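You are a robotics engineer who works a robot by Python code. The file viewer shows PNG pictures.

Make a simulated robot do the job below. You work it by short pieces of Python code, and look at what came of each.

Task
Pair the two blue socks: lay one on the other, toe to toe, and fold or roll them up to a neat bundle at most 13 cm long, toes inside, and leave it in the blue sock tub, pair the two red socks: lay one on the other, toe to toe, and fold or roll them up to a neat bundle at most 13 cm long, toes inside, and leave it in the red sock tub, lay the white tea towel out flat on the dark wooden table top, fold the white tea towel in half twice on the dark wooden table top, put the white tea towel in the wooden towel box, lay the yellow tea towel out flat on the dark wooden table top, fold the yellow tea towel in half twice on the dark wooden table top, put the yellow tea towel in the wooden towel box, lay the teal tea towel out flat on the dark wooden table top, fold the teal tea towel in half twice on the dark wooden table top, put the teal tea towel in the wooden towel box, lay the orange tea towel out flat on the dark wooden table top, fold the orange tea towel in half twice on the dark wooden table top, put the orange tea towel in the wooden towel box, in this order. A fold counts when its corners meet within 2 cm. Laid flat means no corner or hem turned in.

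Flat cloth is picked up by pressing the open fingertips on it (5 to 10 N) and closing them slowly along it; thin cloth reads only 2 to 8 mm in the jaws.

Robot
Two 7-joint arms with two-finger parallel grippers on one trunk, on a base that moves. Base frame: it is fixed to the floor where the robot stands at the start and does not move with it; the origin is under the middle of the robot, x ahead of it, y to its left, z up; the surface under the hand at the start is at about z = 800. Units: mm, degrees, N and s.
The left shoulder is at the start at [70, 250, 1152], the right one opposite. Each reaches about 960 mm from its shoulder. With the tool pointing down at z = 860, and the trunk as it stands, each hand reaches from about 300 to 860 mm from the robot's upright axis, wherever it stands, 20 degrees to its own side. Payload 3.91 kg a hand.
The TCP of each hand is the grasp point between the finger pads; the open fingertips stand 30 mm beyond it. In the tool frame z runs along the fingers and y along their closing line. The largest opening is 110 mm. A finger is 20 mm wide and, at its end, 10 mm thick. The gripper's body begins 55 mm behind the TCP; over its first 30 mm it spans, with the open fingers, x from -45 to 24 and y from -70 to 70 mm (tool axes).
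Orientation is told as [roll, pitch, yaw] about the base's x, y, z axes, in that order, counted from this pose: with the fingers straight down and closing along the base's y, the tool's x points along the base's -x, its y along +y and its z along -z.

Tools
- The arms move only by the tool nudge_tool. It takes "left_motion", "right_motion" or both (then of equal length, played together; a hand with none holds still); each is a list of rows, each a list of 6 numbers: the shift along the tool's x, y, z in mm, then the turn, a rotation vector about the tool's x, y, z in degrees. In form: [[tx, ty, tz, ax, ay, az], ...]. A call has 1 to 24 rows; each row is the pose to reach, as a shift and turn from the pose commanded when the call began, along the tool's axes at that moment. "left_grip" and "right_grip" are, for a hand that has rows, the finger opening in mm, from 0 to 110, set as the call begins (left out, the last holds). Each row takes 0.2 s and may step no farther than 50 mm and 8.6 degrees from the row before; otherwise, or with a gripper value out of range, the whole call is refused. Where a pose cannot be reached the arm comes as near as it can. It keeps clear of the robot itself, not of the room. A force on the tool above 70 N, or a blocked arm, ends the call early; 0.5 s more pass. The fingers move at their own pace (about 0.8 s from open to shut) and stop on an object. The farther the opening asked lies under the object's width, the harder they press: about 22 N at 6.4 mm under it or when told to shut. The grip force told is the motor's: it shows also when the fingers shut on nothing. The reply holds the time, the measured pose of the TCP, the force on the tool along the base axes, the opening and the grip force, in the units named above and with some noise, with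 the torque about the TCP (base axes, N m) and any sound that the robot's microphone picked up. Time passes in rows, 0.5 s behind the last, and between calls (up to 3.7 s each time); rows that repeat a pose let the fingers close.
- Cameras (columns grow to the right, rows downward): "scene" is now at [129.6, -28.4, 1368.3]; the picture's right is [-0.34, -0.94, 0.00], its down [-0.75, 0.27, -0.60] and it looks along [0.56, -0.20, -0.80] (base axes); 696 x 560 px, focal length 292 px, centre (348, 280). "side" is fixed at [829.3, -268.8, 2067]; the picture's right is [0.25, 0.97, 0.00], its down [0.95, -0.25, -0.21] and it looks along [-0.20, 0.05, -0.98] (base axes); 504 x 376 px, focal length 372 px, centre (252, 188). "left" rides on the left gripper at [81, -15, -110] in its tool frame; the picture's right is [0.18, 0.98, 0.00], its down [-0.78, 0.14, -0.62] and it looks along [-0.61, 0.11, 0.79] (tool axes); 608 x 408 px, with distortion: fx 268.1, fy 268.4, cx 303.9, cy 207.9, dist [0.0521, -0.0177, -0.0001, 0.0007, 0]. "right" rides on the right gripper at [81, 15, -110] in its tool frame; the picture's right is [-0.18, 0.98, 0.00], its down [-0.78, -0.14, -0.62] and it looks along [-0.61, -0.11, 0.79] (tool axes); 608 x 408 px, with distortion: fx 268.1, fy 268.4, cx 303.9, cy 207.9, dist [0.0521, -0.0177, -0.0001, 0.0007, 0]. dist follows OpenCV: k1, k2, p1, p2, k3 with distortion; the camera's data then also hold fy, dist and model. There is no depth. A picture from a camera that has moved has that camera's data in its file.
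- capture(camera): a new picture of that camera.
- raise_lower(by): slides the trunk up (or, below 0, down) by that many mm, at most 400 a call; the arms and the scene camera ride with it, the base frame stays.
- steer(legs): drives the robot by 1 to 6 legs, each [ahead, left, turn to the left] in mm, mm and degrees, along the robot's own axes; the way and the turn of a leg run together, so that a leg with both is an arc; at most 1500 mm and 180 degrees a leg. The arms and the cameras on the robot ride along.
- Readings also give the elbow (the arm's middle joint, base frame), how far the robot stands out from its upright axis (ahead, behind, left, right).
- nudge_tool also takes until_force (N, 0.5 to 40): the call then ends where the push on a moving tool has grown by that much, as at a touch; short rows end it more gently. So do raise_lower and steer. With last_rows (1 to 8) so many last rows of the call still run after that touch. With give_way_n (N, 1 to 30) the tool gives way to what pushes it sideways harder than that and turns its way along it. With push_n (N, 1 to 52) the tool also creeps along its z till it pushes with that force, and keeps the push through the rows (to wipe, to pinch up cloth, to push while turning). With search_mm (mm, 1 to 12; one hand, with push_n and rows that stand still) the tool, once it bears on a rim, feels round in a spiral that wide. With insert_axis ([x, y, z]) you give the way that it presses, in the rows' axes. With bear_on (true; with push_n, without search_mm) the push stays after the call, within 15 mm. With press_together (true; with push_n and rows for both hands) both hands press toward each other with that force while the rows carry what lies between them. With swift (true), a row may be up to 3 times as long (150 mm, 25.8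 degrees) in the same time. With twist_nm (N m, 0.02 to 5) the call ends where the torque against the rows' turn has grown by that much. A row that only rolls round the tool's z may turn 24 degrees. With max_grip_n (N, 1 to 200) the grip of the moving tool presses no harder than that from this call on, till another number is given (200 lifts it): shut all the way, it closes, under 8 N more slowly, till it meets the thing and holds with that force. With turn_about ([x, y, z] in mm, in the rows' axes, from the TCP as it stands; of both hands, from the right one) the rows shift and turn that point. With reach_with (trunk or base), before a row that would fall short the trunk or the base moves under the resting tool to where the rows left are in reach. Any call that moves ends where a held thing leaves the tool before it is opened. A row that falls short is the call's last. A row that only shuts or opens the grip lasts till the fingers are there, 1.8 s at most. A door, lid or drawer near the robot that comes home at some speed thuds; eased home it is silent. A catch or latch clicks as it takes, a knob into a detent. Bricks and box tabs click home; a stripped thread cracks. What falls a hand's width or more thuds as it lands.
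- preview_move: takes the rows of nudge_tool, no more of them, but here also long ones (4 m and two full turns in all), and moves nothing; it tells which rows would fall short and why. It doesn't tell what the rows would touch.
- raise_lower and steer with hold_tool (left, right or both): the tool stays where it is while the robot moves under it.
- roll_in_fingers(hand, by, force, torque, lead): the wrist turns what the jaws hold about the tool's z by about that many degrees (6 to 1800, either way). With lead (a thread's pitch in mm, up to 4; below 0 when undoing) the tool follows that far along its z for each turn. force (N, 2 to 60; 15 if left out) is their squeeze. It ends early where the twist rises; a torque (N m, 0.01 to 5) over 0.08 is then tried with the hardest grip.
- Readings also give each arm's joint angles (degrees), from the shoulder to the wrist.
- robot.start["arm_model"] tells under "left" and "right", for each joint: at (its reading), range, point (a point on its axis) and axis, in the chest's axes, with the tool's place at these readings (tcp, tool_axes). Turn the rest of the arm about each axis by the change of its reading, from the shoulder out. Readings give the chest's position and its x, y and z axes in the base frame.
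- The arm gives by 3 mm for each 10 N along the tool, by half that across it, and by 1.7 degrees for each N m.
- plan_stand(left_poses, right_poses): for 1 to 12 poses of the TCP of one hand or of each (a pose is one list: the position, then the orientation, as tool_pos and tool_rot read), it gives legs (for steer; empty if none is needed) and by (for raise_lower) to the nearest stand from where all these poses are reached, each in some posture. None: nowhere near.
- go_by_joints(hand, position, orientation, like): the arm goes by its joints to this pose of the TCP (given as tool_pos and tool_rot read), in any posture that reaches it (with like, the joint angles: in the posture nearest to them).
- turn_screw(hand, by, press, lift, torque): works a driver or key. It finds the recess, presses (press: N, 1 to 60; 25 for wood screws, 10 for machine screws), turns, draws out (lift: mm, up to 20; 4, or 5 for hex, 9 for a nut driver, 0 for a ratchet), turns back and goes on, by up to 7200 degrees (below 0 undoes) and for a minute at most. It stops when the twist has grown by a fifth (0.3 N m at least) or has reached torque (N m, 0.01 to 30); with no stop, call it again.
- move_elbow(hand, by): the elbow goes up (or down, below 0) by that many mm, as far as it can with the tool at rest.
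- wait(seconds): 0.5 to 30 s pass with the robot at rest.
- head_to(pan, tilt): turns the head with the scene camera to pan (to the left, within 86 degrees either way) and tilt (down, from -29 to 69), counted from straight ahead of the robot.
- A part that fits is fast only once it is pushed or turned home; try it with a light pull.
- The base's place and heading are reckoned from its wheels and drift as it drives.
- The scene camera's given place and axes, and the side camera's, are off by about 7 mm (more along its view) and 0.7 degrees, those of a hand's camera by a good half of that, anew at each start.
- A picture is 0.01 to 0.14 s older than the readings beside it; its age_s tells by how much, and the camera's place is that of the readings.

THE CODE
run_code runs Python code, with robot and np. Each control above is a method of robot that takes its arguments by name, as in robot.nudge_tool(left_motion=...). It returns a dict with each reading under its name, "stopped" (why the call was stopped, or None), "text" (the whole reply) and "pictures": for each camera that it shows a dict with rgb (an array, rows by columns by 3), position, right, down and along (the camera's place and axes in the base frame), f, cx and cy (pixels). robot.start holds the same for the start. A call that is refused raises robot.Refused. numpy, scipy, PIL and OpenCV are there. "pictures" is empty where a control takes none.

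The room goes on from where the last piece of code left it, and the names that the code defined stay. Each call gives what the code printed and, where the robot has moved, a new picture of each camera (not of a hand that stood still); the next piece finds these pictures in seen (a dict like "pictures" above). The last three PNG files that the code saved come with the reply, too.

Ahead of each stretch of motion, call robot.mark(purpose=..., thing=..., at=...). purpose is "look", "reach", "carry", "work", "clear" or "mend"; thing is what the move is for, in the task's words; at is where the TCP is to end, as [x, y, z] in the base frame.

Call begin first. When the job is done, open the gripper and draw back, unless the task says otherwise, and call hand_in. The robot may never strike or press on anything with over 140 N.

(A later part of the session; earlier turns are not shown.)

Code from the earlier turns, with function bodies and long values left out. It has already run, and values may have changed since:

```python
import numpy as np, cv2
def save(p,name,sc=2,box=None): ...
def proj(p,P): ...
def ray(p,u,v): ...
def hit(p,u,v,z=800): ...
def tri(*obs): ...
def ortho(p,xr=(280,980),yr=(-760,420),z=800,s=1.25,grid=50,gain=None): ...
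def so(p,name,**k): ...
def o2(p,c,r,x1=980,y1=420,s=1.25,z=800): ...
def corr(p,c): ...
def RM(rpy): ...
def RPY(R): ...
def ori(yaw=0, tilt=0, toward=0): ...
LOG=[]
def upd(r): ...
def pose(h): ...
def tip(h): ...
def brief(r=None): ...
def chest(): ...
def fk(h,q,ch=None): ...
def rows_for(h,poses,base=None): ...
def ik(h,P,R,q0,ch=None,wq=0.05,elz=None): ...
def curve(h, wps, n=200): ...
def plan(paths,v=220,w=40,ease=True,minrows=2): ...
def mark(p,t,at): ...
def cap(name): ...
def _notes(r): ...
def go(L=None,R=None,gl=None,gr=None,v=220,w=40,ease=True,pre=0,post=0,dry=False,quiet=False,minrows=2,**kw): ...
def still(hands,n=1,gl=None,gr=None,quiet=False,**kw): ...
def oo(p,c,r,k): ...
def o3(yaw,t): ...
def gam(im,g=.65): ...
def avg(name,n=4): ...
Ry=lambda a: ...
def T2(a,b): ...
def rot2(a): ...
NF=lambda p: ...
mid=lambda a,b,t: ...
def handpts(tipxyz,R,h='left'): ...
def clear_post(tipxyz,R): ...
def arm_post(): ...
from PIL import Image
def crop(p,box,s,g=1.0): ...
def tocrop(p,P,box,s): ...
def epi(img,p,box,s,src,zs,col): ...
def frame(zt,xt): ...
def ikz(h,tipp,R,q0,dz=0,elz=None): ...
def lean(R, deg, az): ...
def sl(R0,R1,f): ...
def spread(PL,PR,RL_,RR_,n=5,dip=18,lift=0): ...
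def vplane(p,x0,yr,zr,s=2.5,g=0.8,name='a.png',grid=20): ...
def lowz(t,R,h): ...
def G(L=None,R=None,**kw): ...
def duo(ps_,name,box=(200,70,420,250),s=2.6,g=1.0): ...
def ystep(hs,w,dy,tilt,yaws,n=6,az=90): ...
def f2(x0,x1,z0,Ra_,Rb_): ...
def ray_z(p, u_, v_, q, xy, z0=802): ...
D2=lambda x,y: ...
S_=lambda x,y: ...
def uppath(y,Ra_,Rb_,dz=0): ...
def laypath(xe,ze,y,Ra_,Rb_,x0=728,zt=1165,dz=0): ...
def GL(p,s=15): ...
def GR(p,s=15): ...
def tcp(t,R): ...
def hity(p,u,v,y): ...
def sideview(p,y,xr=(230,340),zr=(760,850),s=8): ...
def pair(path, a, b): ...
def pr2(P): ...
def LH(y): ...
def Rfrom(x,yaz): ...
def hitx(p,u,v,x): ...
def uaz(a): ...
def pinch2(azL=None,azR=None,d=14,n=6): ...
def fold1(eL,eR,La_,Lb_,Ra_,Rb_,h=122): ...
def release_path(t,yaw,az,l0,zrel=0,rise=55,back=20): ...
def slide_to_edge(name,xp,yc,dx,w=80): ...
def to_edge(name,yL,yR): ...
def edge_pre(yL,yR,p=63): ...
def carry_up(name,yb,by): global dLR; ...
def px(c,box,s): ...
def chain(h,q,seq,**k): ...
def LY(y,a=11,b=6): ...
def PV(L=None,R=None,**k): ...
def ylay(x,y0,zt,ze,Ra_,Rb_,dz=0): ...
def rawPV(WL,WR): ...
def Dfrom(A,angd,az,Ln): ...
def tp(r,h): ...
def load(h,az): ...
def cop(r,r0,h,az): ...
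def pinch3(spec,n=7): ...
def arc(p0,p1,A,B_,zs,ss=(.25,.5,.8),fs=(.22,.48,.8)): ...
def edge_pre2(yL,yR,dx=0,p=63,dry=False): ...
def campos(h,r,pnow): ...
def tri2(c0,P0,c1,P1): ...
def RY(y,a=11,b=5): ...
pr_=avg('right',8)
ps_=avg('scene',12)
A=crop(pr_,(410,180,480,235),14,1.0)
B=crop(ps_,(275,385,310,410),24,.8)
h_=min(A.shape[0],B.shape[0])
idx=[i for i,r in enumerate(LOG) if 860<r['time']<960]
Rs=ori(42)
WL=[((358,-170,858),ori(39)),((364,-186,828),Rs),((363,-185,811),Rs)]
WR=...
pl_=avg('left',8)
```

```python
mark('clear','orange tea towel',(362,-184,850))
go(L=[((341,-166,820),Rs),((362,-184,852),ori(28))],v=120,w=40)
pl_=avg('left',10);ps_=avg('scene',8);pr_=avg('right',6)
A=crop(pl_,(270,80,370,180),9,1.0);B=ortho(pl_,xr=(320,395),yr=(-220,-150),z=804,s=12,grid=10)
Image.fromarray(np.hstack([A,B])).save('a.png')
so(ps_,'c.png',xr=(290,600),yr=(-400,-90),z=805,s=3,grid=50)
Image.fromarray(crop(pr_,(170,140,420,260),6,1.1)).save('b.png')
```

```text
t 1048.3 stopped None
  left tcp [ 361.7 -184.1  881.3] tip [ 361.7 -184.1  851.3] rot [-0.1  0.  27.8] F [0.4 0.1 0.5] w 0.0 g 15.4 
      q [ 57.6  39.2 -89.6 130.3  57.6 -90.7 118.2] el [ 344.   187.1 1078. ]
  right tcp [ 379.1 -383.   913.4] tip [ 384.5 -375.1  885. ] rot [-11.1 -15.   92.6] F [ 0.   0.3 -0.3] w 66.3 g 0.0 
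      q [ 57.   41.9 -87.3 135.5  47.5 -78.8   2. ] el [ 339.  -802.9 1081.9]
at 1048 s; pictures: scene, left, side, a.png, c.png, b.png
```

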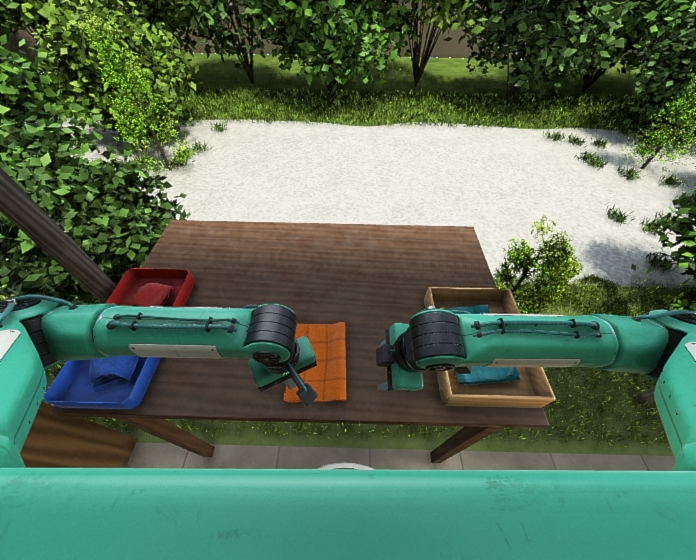

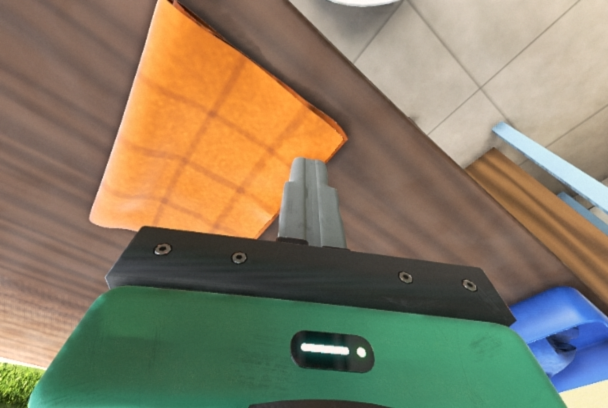

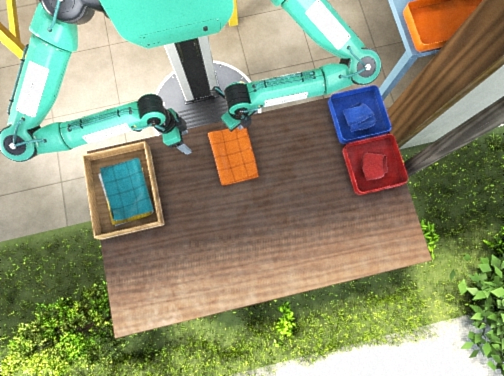

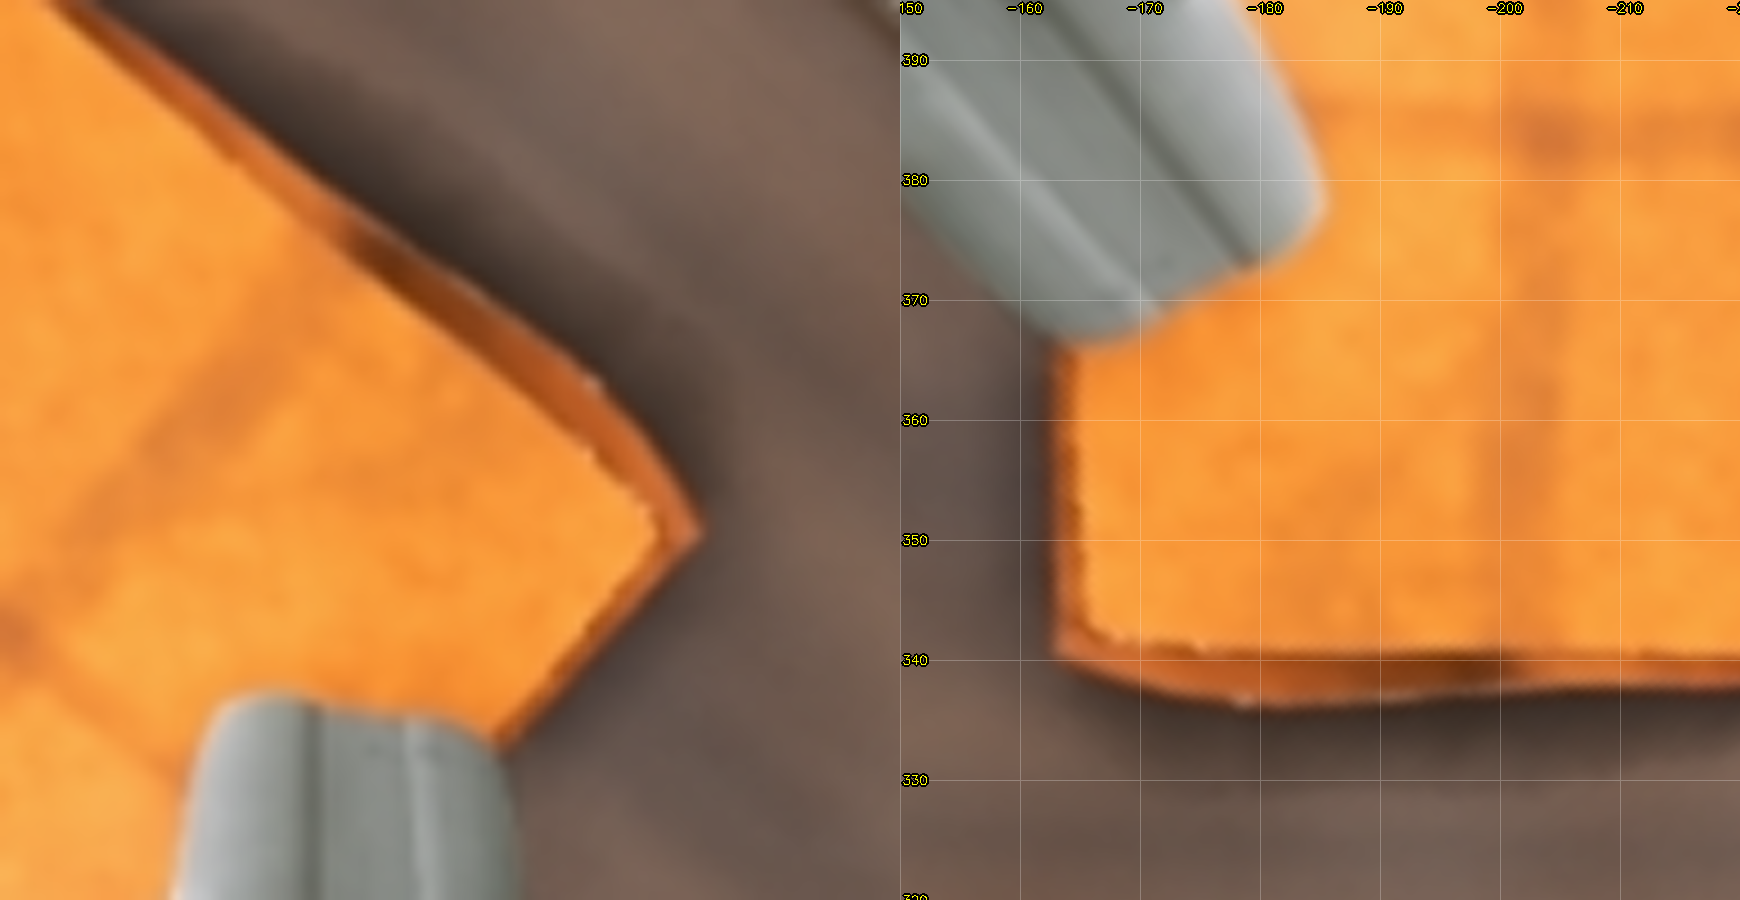

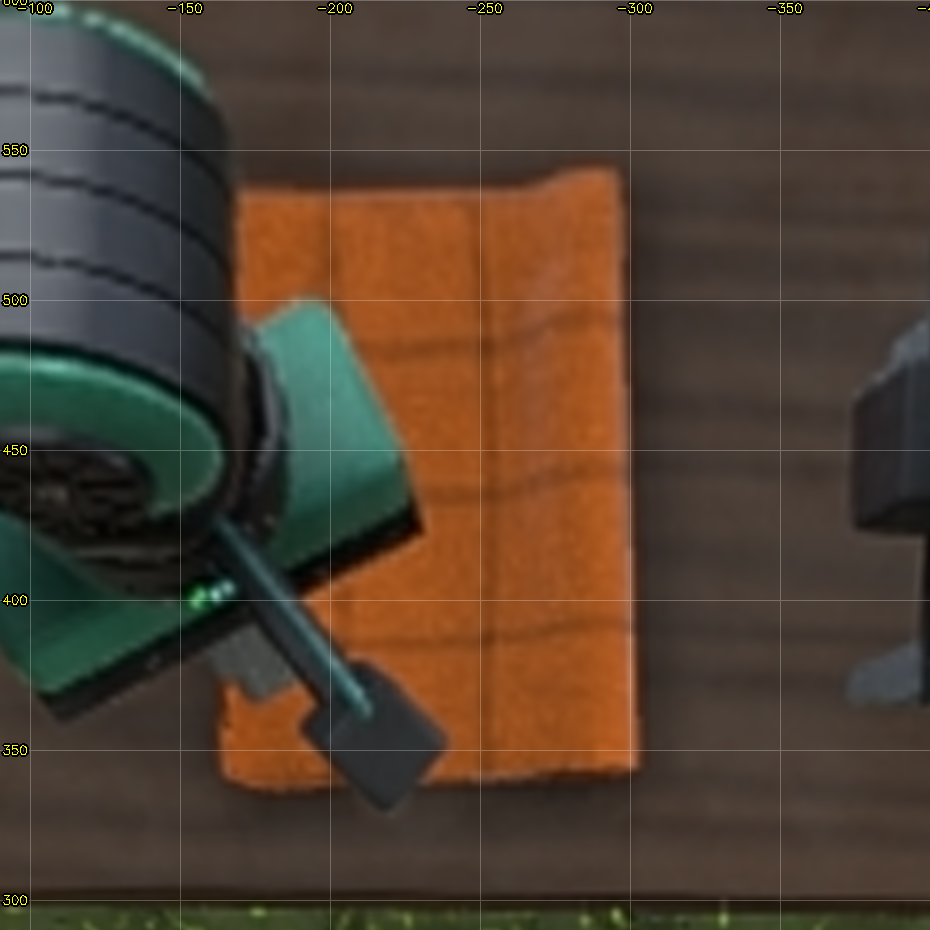

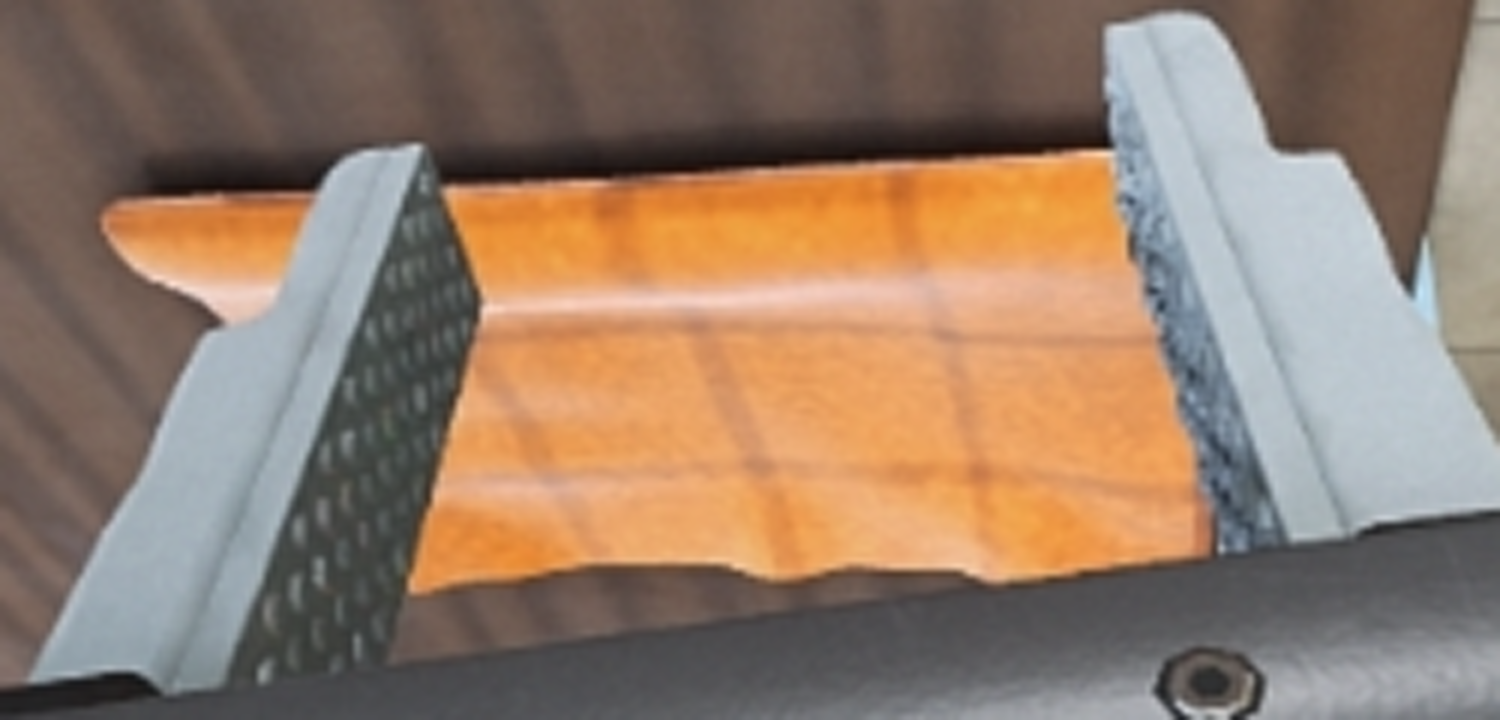

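```python
mark('reach','orange tea towel',(380,-232,803))
G(L=[((376,-222,846),ori(8)),((380,-232,826),ori(1)),((380,-232,807),ori(1))],gl=80,v=130,w=40,quiet=True)
r0=LOG[-1]
still(['left'],4,push_n=6)
print(cop(LOG[-1],r0,'left',91))
pl_=avg('left',4);save(pl_,'a.png',2)
```

```text
t 1051.1 stopped None
  left tcp [ 379.8 -232.5  832.5] tip [ 379.7 -232.4  802.5] rot [0.2 0.1 1.2] F [0.9 1.4 5.5] w 80.1 g 0.3 
      q [ 58.9  30.5 -96.1 120.2  55.7 -85.6  93.5] el [ 374.9  136.  1064.9]
  right tcp [ 379.  -383.3  913.3] tip [ 384.4 -375.4  884.9] rot [-11.1 -15.   92.6] F [-0.1  0.5 -0.6] w 66.3 g 0.0 
      q [ 57.1  41.9 -87.2 135.6  47.7 -78.9   2. ] el [ 339.  -802.9 1082.1]
lean 0.2 w 80.1 z 802.5 Fz 5.0 Fu 1.5 cop 21.0
at 1051 s; pictures: scene, left, side, a.png
```

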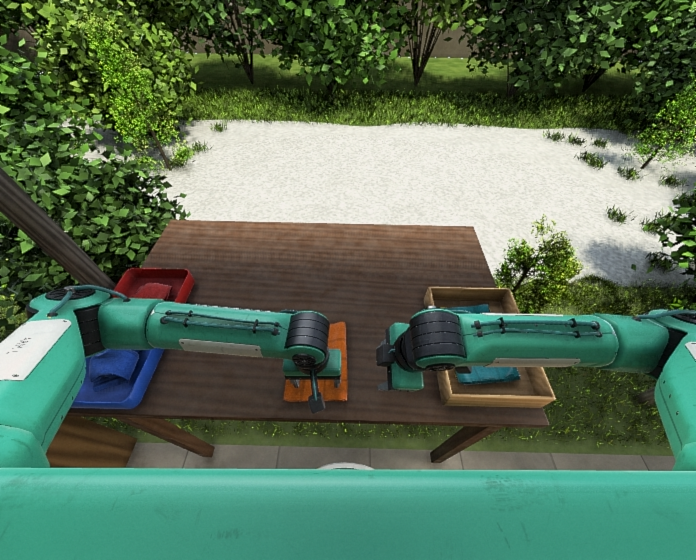

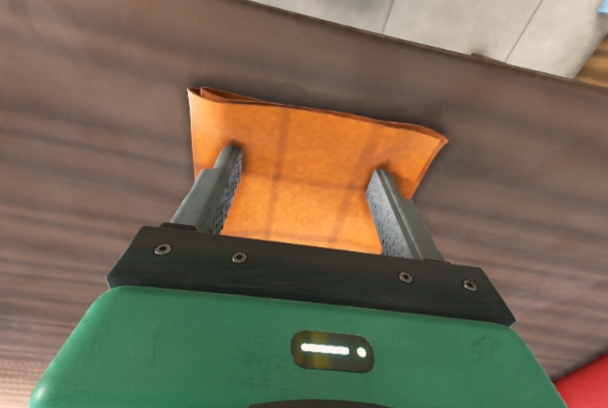

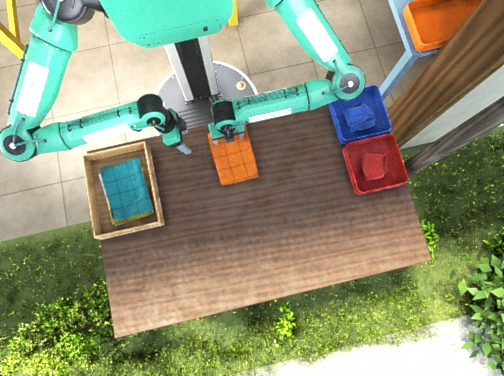

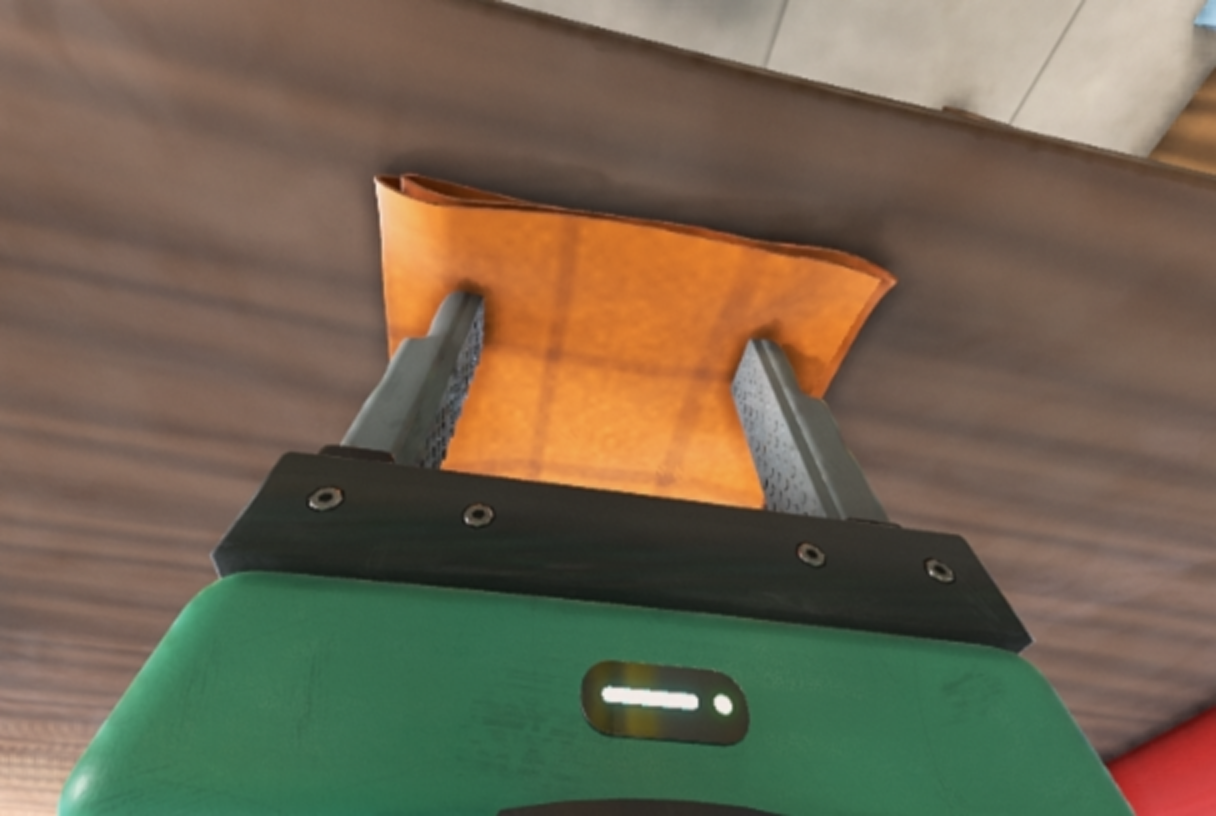

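```python
for uv in ((280,11),(450,50),(575,78)): print('edge',np.round(hit(pl_,*uv,797),1))
for uv in ((188,89),(230,93),(290,105),(380,120),(447,140)): print('hem',np.round(hit(pl_,*uv,802),1))
t=tip('left')
mark('carry','orange tea towel',(314,-233,803))
go(L=[((313.5,-233,t[2]),ori(-0.5))],v=60,push_n=6)
pl_=avg('left',4);ps_=avg('scene',6)
A=ortho(pl_,xr=(250,400),yr=(-330,-130),z=800,s=5,grid=10);B=ortho(ps_,xr=(250,500),yr=(-350,-110),z=803,s=3,grid=50)
Image.fromarray(np.hstack([A,B])).save('a.png')
```

```text
edge [ 302.5 -261.8  797. ]
edge [ 302.2 -179.4  797. ]
edge [ 302.5 -111.4  797. ]
hem [ 342.3 -302.7  802. ]
hem [ 340. -282.  802.]
hem [ 339.9 -251.1  802. ]
hem [ 338.6 -201.7  802. ]
hem [ 342.6 -160.2  802. ]
t 1052.8 stopped None
  left tcp [ 314.7 -232.5  832.7] tip [ 314.9 -232.5  802.7] rot [ 0.  -0.3 -0.7] F [ 2.6 -0.5  5.6] w 80.1 g 0.1 
      q [ 55.2  30.2 -99.  128.1  49.5 -88.9  99.8] el [ 362.1  134.  1044. ]
  right tcp [ 379.1 -383.3  913.3] tip [ 384.5 -375.4  884.9] rot [-11.1 -15.   92.6] F [ 0.2  0.5 -0.7] w 66.3 g 0.0 
      q [ 57.1  41.9 -87.2 135.6  47.7 -78.9   2. ] el [ 339.9 -802.9 1081.9]
at 1053 s; pictures: scene, left, side, a.png
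```

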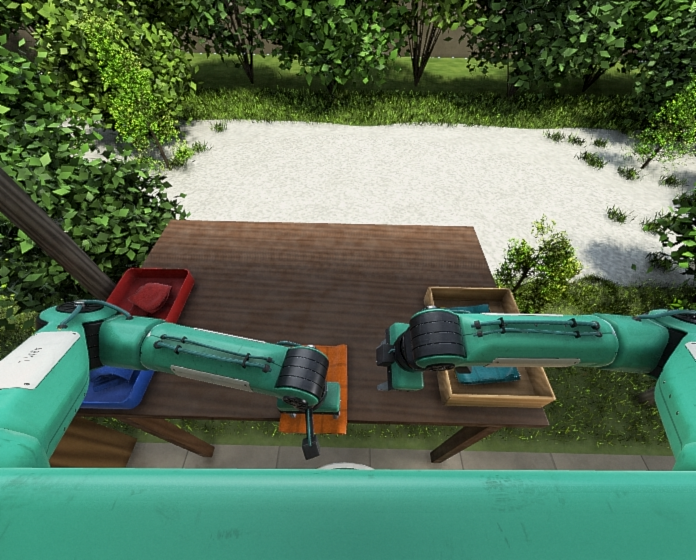

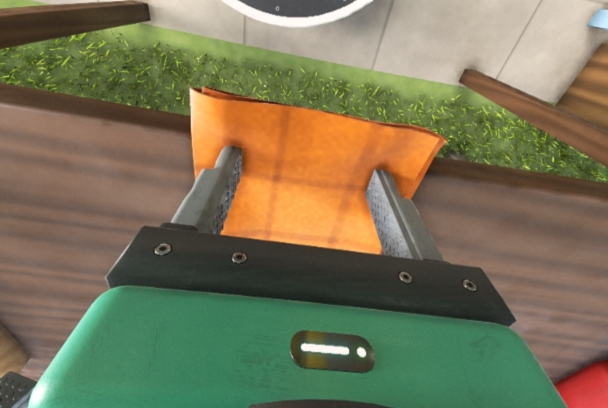

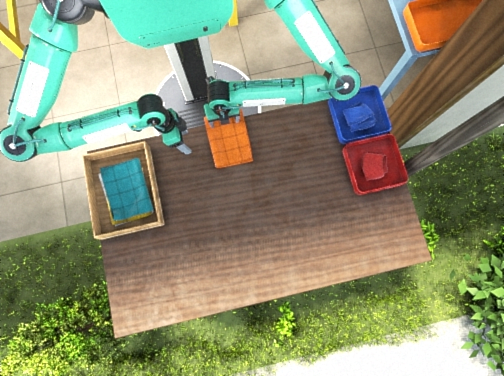

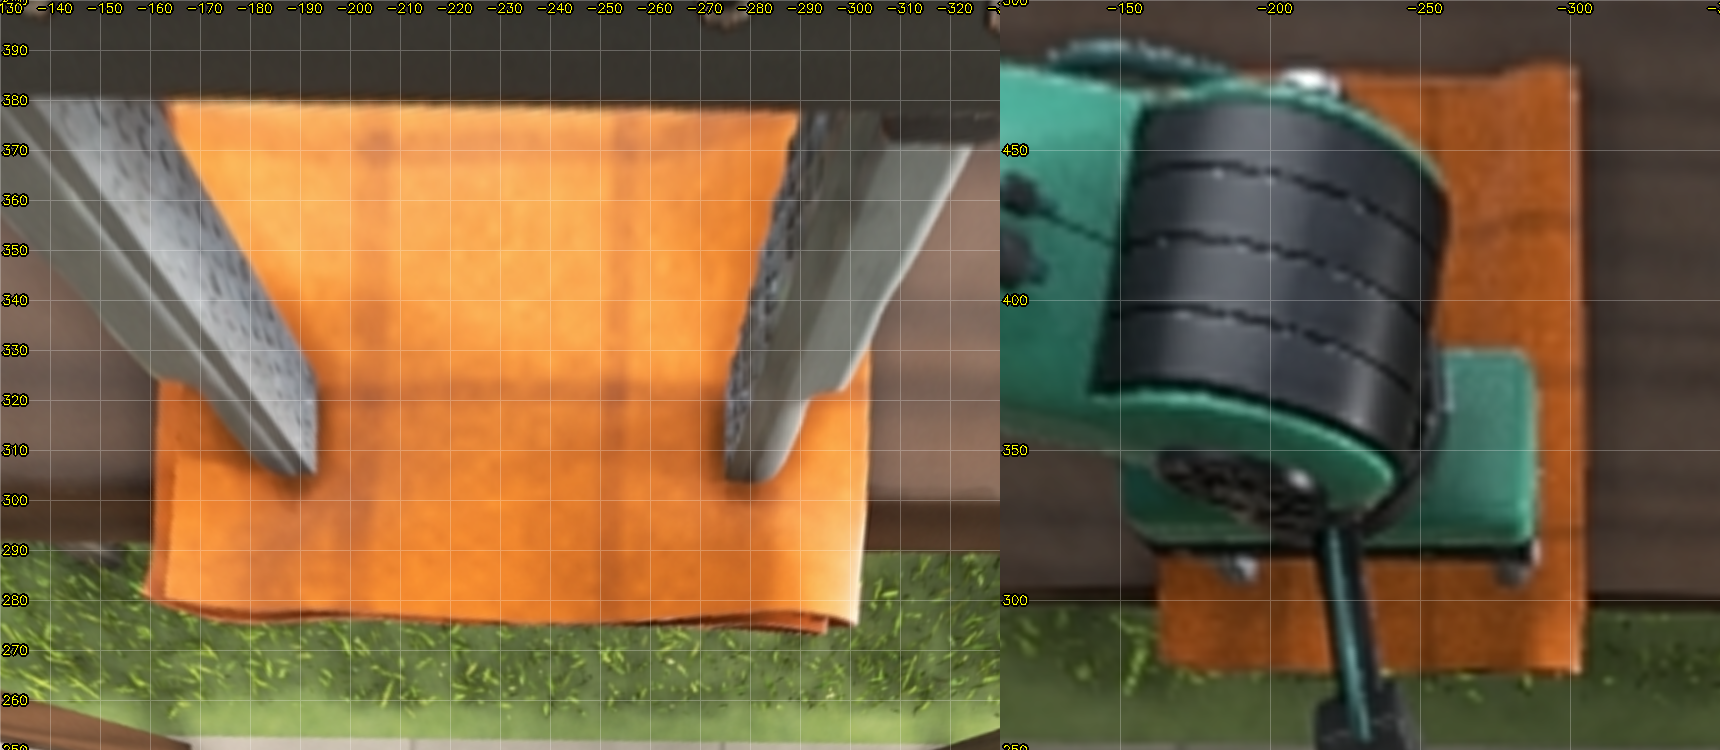

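```python
Lv=pose('left')[1]
mark('clear','orange tea towel',(313,-232,846))
t=tip('left');b=tip('right')
go(L=[((313,-232,846),Lv)],R=[((385,-370,896),pose('right')[1])],v=120,quiet=True)
mark('reach','orange tea towel',(267,-185,799))
r=upd(robot.steer(legs=[[-100,0,0]]));print(r['robot x, y, heading'],r['stopped']);brief()
print(edge_pre2(-185,-278,dx=-3,dry=True))
```

```text
[-95.5, -303.8, 0.3] None
t 1055.5 stopped None
  left tcp [ 210.6 -231.8  874.3] tip [ 210.7 -231.9  844.3] rot [-0.2 -0.1 -0.6] F [ 0.2 -0.2  0.4] w 80.1 g 0.1 
      q [ 57.4  30.4 -95.6 132.5  54.1 -92.9 101.6] el [ 270.9  134.  1056.9]
  right tcp [ 278.4 -378.6  925.2] tip [ 283.9 -370.7  896.8] rot [-11.2 -15.   92.6] F [ 0.1  0.2 -0.7] w 66.3 g 0.0 
      q [ 58.1  40.9 -86.4 136.1  49.1 -80.3   2.8] el [ 246.  -798.1 1084.1]
every row is in reach
at 1056 s; pictures: scene, right, left, side
```

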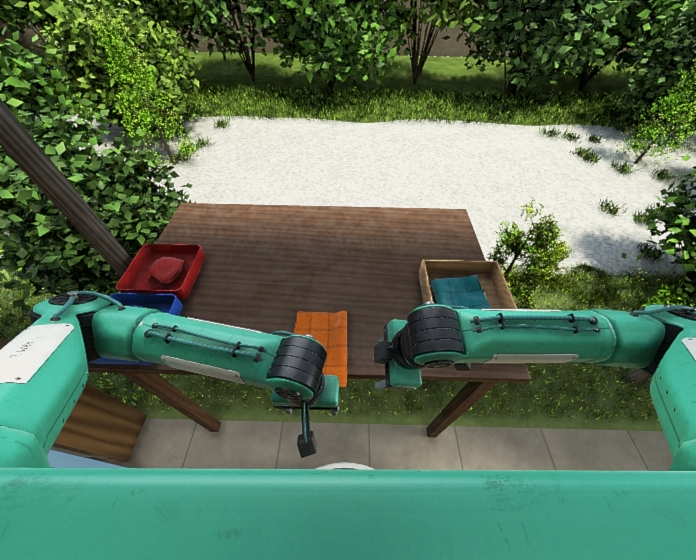

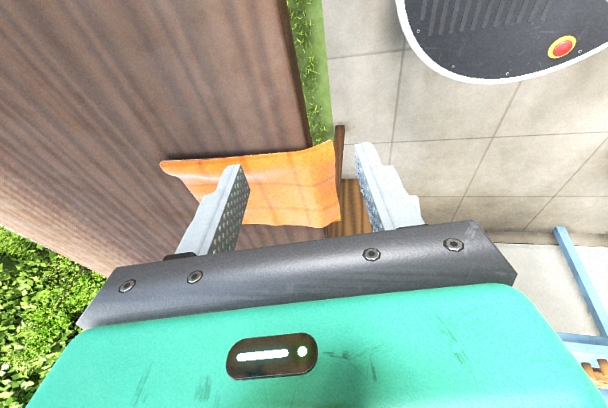

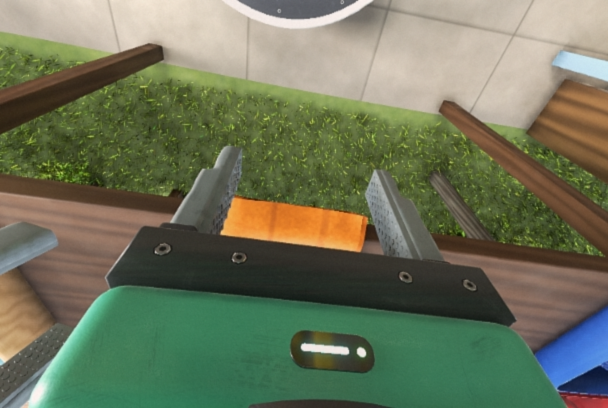

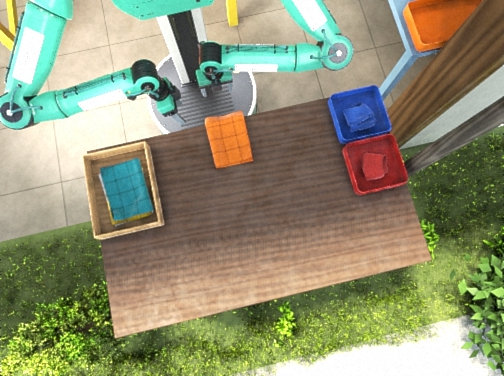

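```python
edge_pre2(-185,-278,dx=-3)
pl_=avg('left',6);pr_=avg('right',6);ps_=avg('scene',6)
A=sideview(pl_,-163,(240,340),(760,840),8) ;B=sideview(pr_,-301,(240,340),(766,846),8)
Image.fromarray(np.hstack([A,B])).save('a.png')
A=crop(pl_,(200,90,420,250),4,1.0);B=crop(pr_,(190,90,410,250),4,1.0)
Image.fromarray(np.hstack([A,B])).save('b.png')
so(ps_,'c.png',xr=(220,500),yr=(-380,-90),z=803,s=3,grid=50)
```

```text
t 1059.4 stopped None
  left tcp [ 239.9 -176.6  805.2] tip [ 268.3 -184.3  799.3] rot [  78.6   -3.2 -104.6] F [0.8 0.8 0.5] w 66.0 g 0.0 
      q [  55.    27.3 -144.1  119.9  -50.6 -105.9   35.8] el [ 259.   122.  1028.9]
  right tcp [ 236.5 -284.9  811.5] tip [ 264.8 -277.1  805.4] rot [-78.2  -3.2 104.7] F [ 0.5 -0.3  0.5] w 66.3 g 0.1 
      q [  36.6   19.1 -118.1  112.7  -52.7  -96.9   15.4] el [ 199.  -666.1  936.2]
at 1059 s; pictures: scene, right, left, side, a.png, b.png, c.png
```

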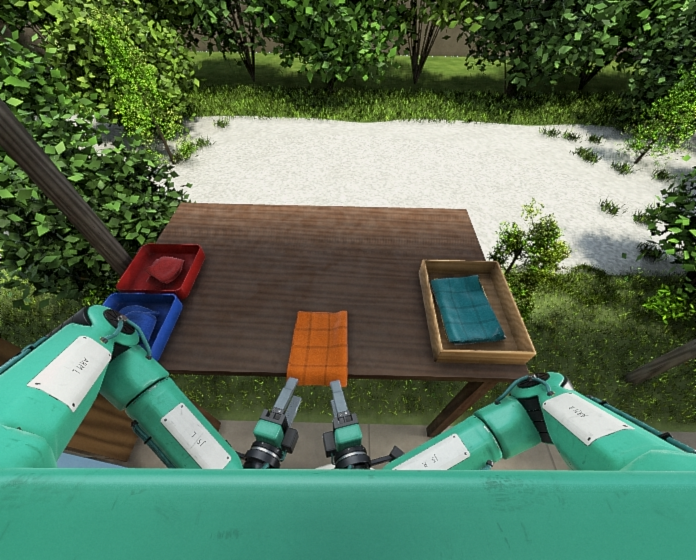

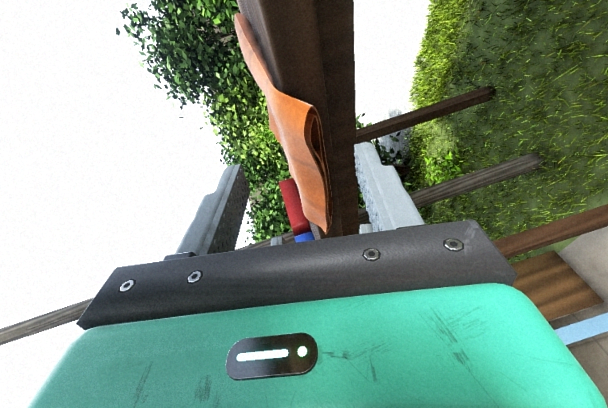

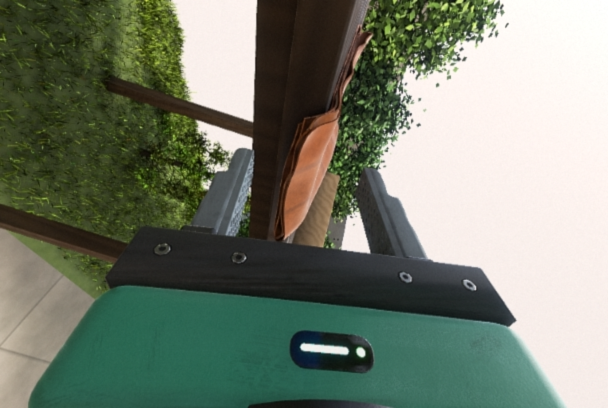

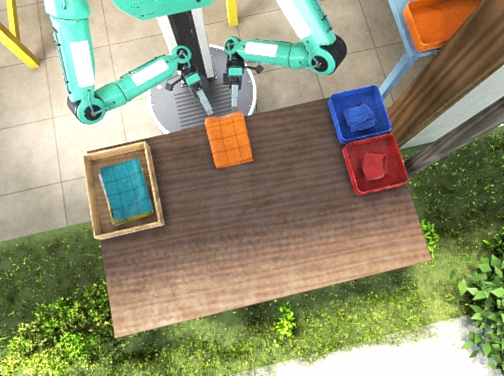

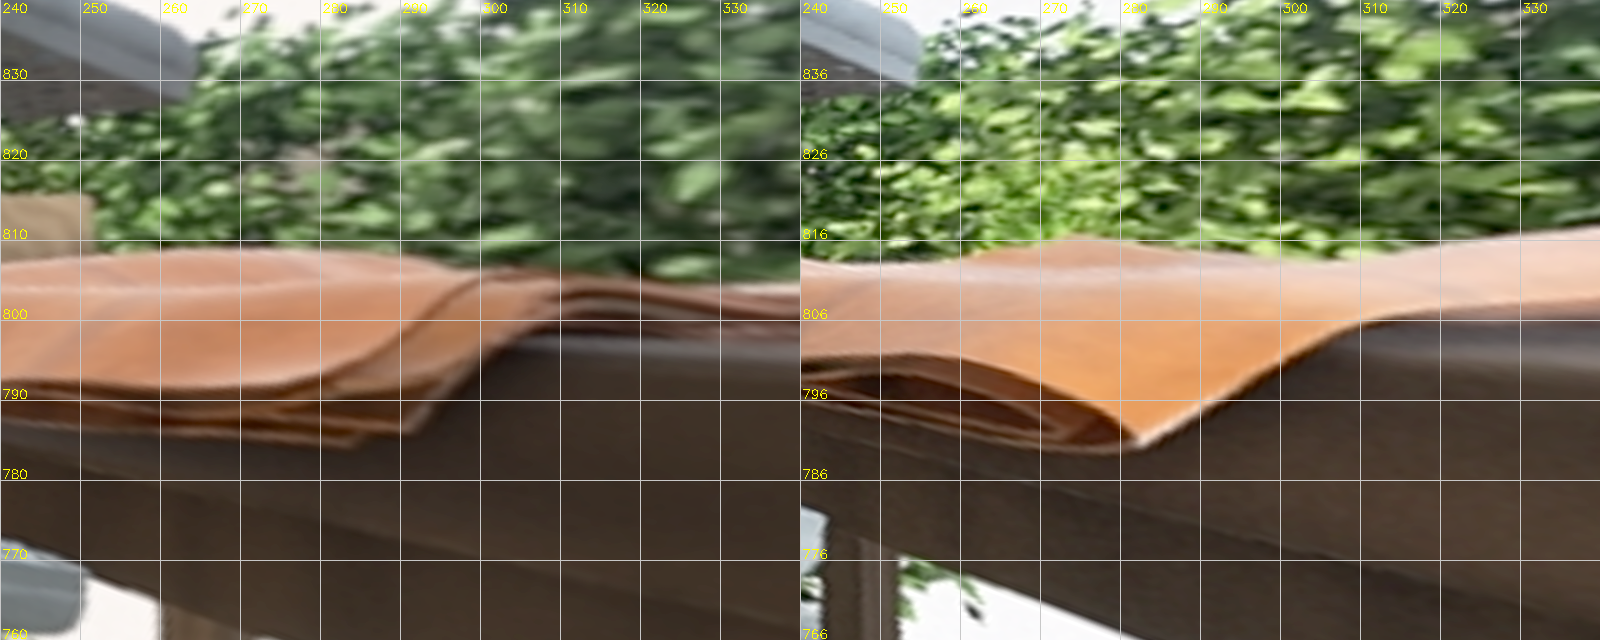

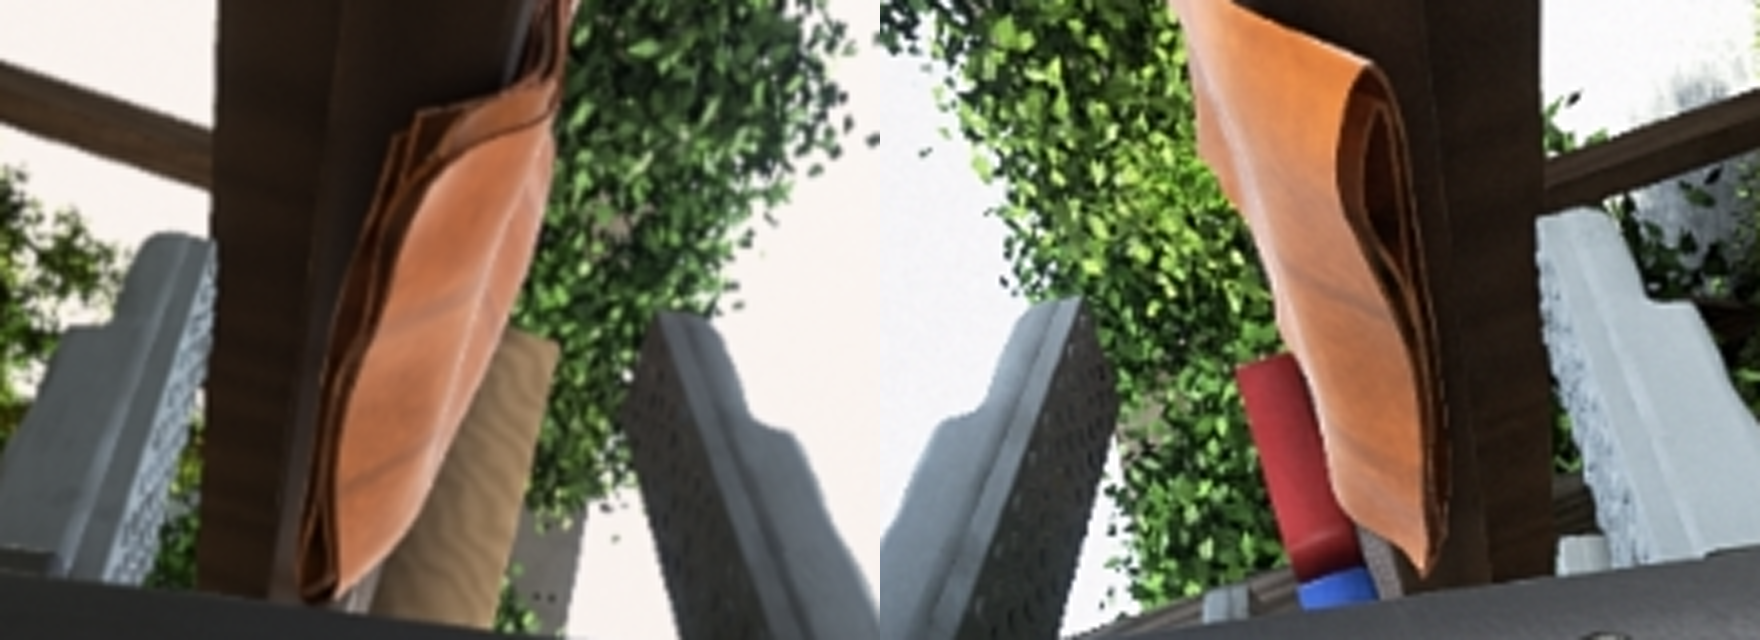

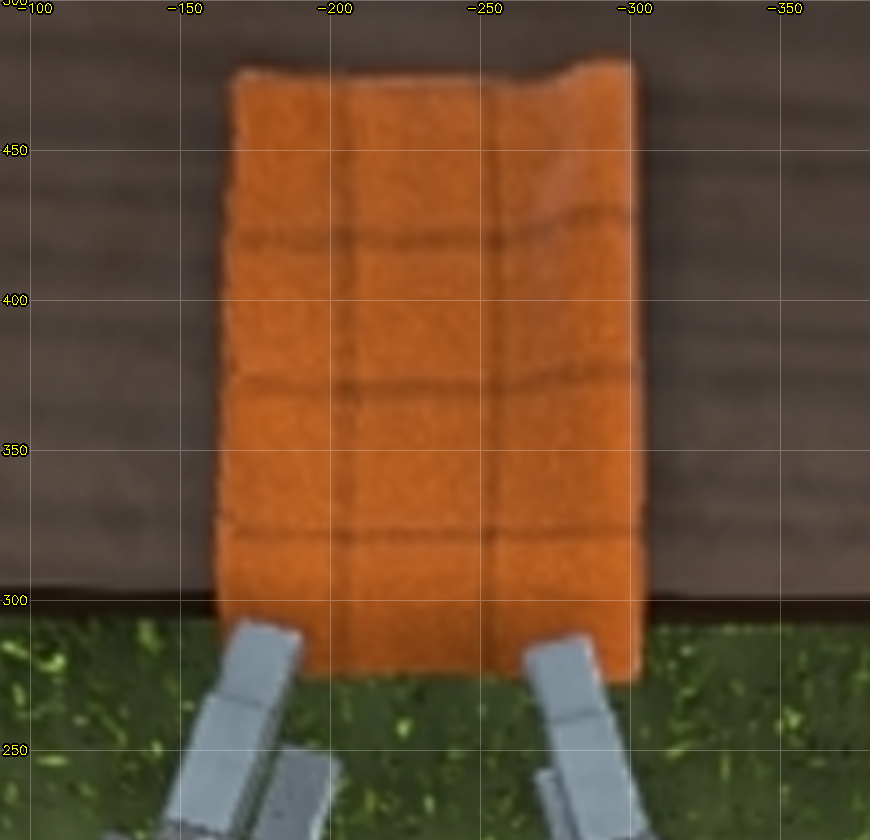

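```python
mark('reach','orange tea towel',(300,-185,770))
G(L=[((288,-185,798),GL(87)),((300.5,-185,799.5),GL(90))],R=[((285,-278,804),GR(87)),((296.5,-278,806),GR(90))],gl=52,gr=52,v=70,w=25)
pl_=avg('left',6);pr_=avg('right',6)
A=sideview(pl_,-168,(250,330),(765,830),10) ;B=sideview(pr_,-296,(250,330),(771,836),10)
Image.fromarray(np.hstack([A,B])).save('a.png')
A=crop(pl_,(220,100,400,250),5,0.8);B=crop(pr_,(210,100,390,250),5,0.8)
Image.fromarray(np.hstack([A,B])).save('b.png')
```

```text
t 1060.8 stopped None
  left tcp [ 271.5 -176.9  798.8] tip [ 300.5 -184.6  798.8] rot [  90.    -0.1 -104.9] F [0.8 1.1 0.3] w 52.0 g 0.1 
      q [  49.4   30.6 -136.2  111.1  -62.6 -102.4   32.5] el [ 230.   140.9 1010.1]
  right tcp [ 267.7 -286.   806.1] tip [ 296.7 -278.2  806.2] rot [-90.1   0.1 105. ] F [ 0.1 -0.2  0.6] w 52.3 g 0.1 
      q [  35.8   19.1 -116.7  104.4  -63.8  -95.1   17. ] el [ 195.1 -665.   931.8]
at 1061 s; pictures: scene, right, left, side, a.png, b.png
```

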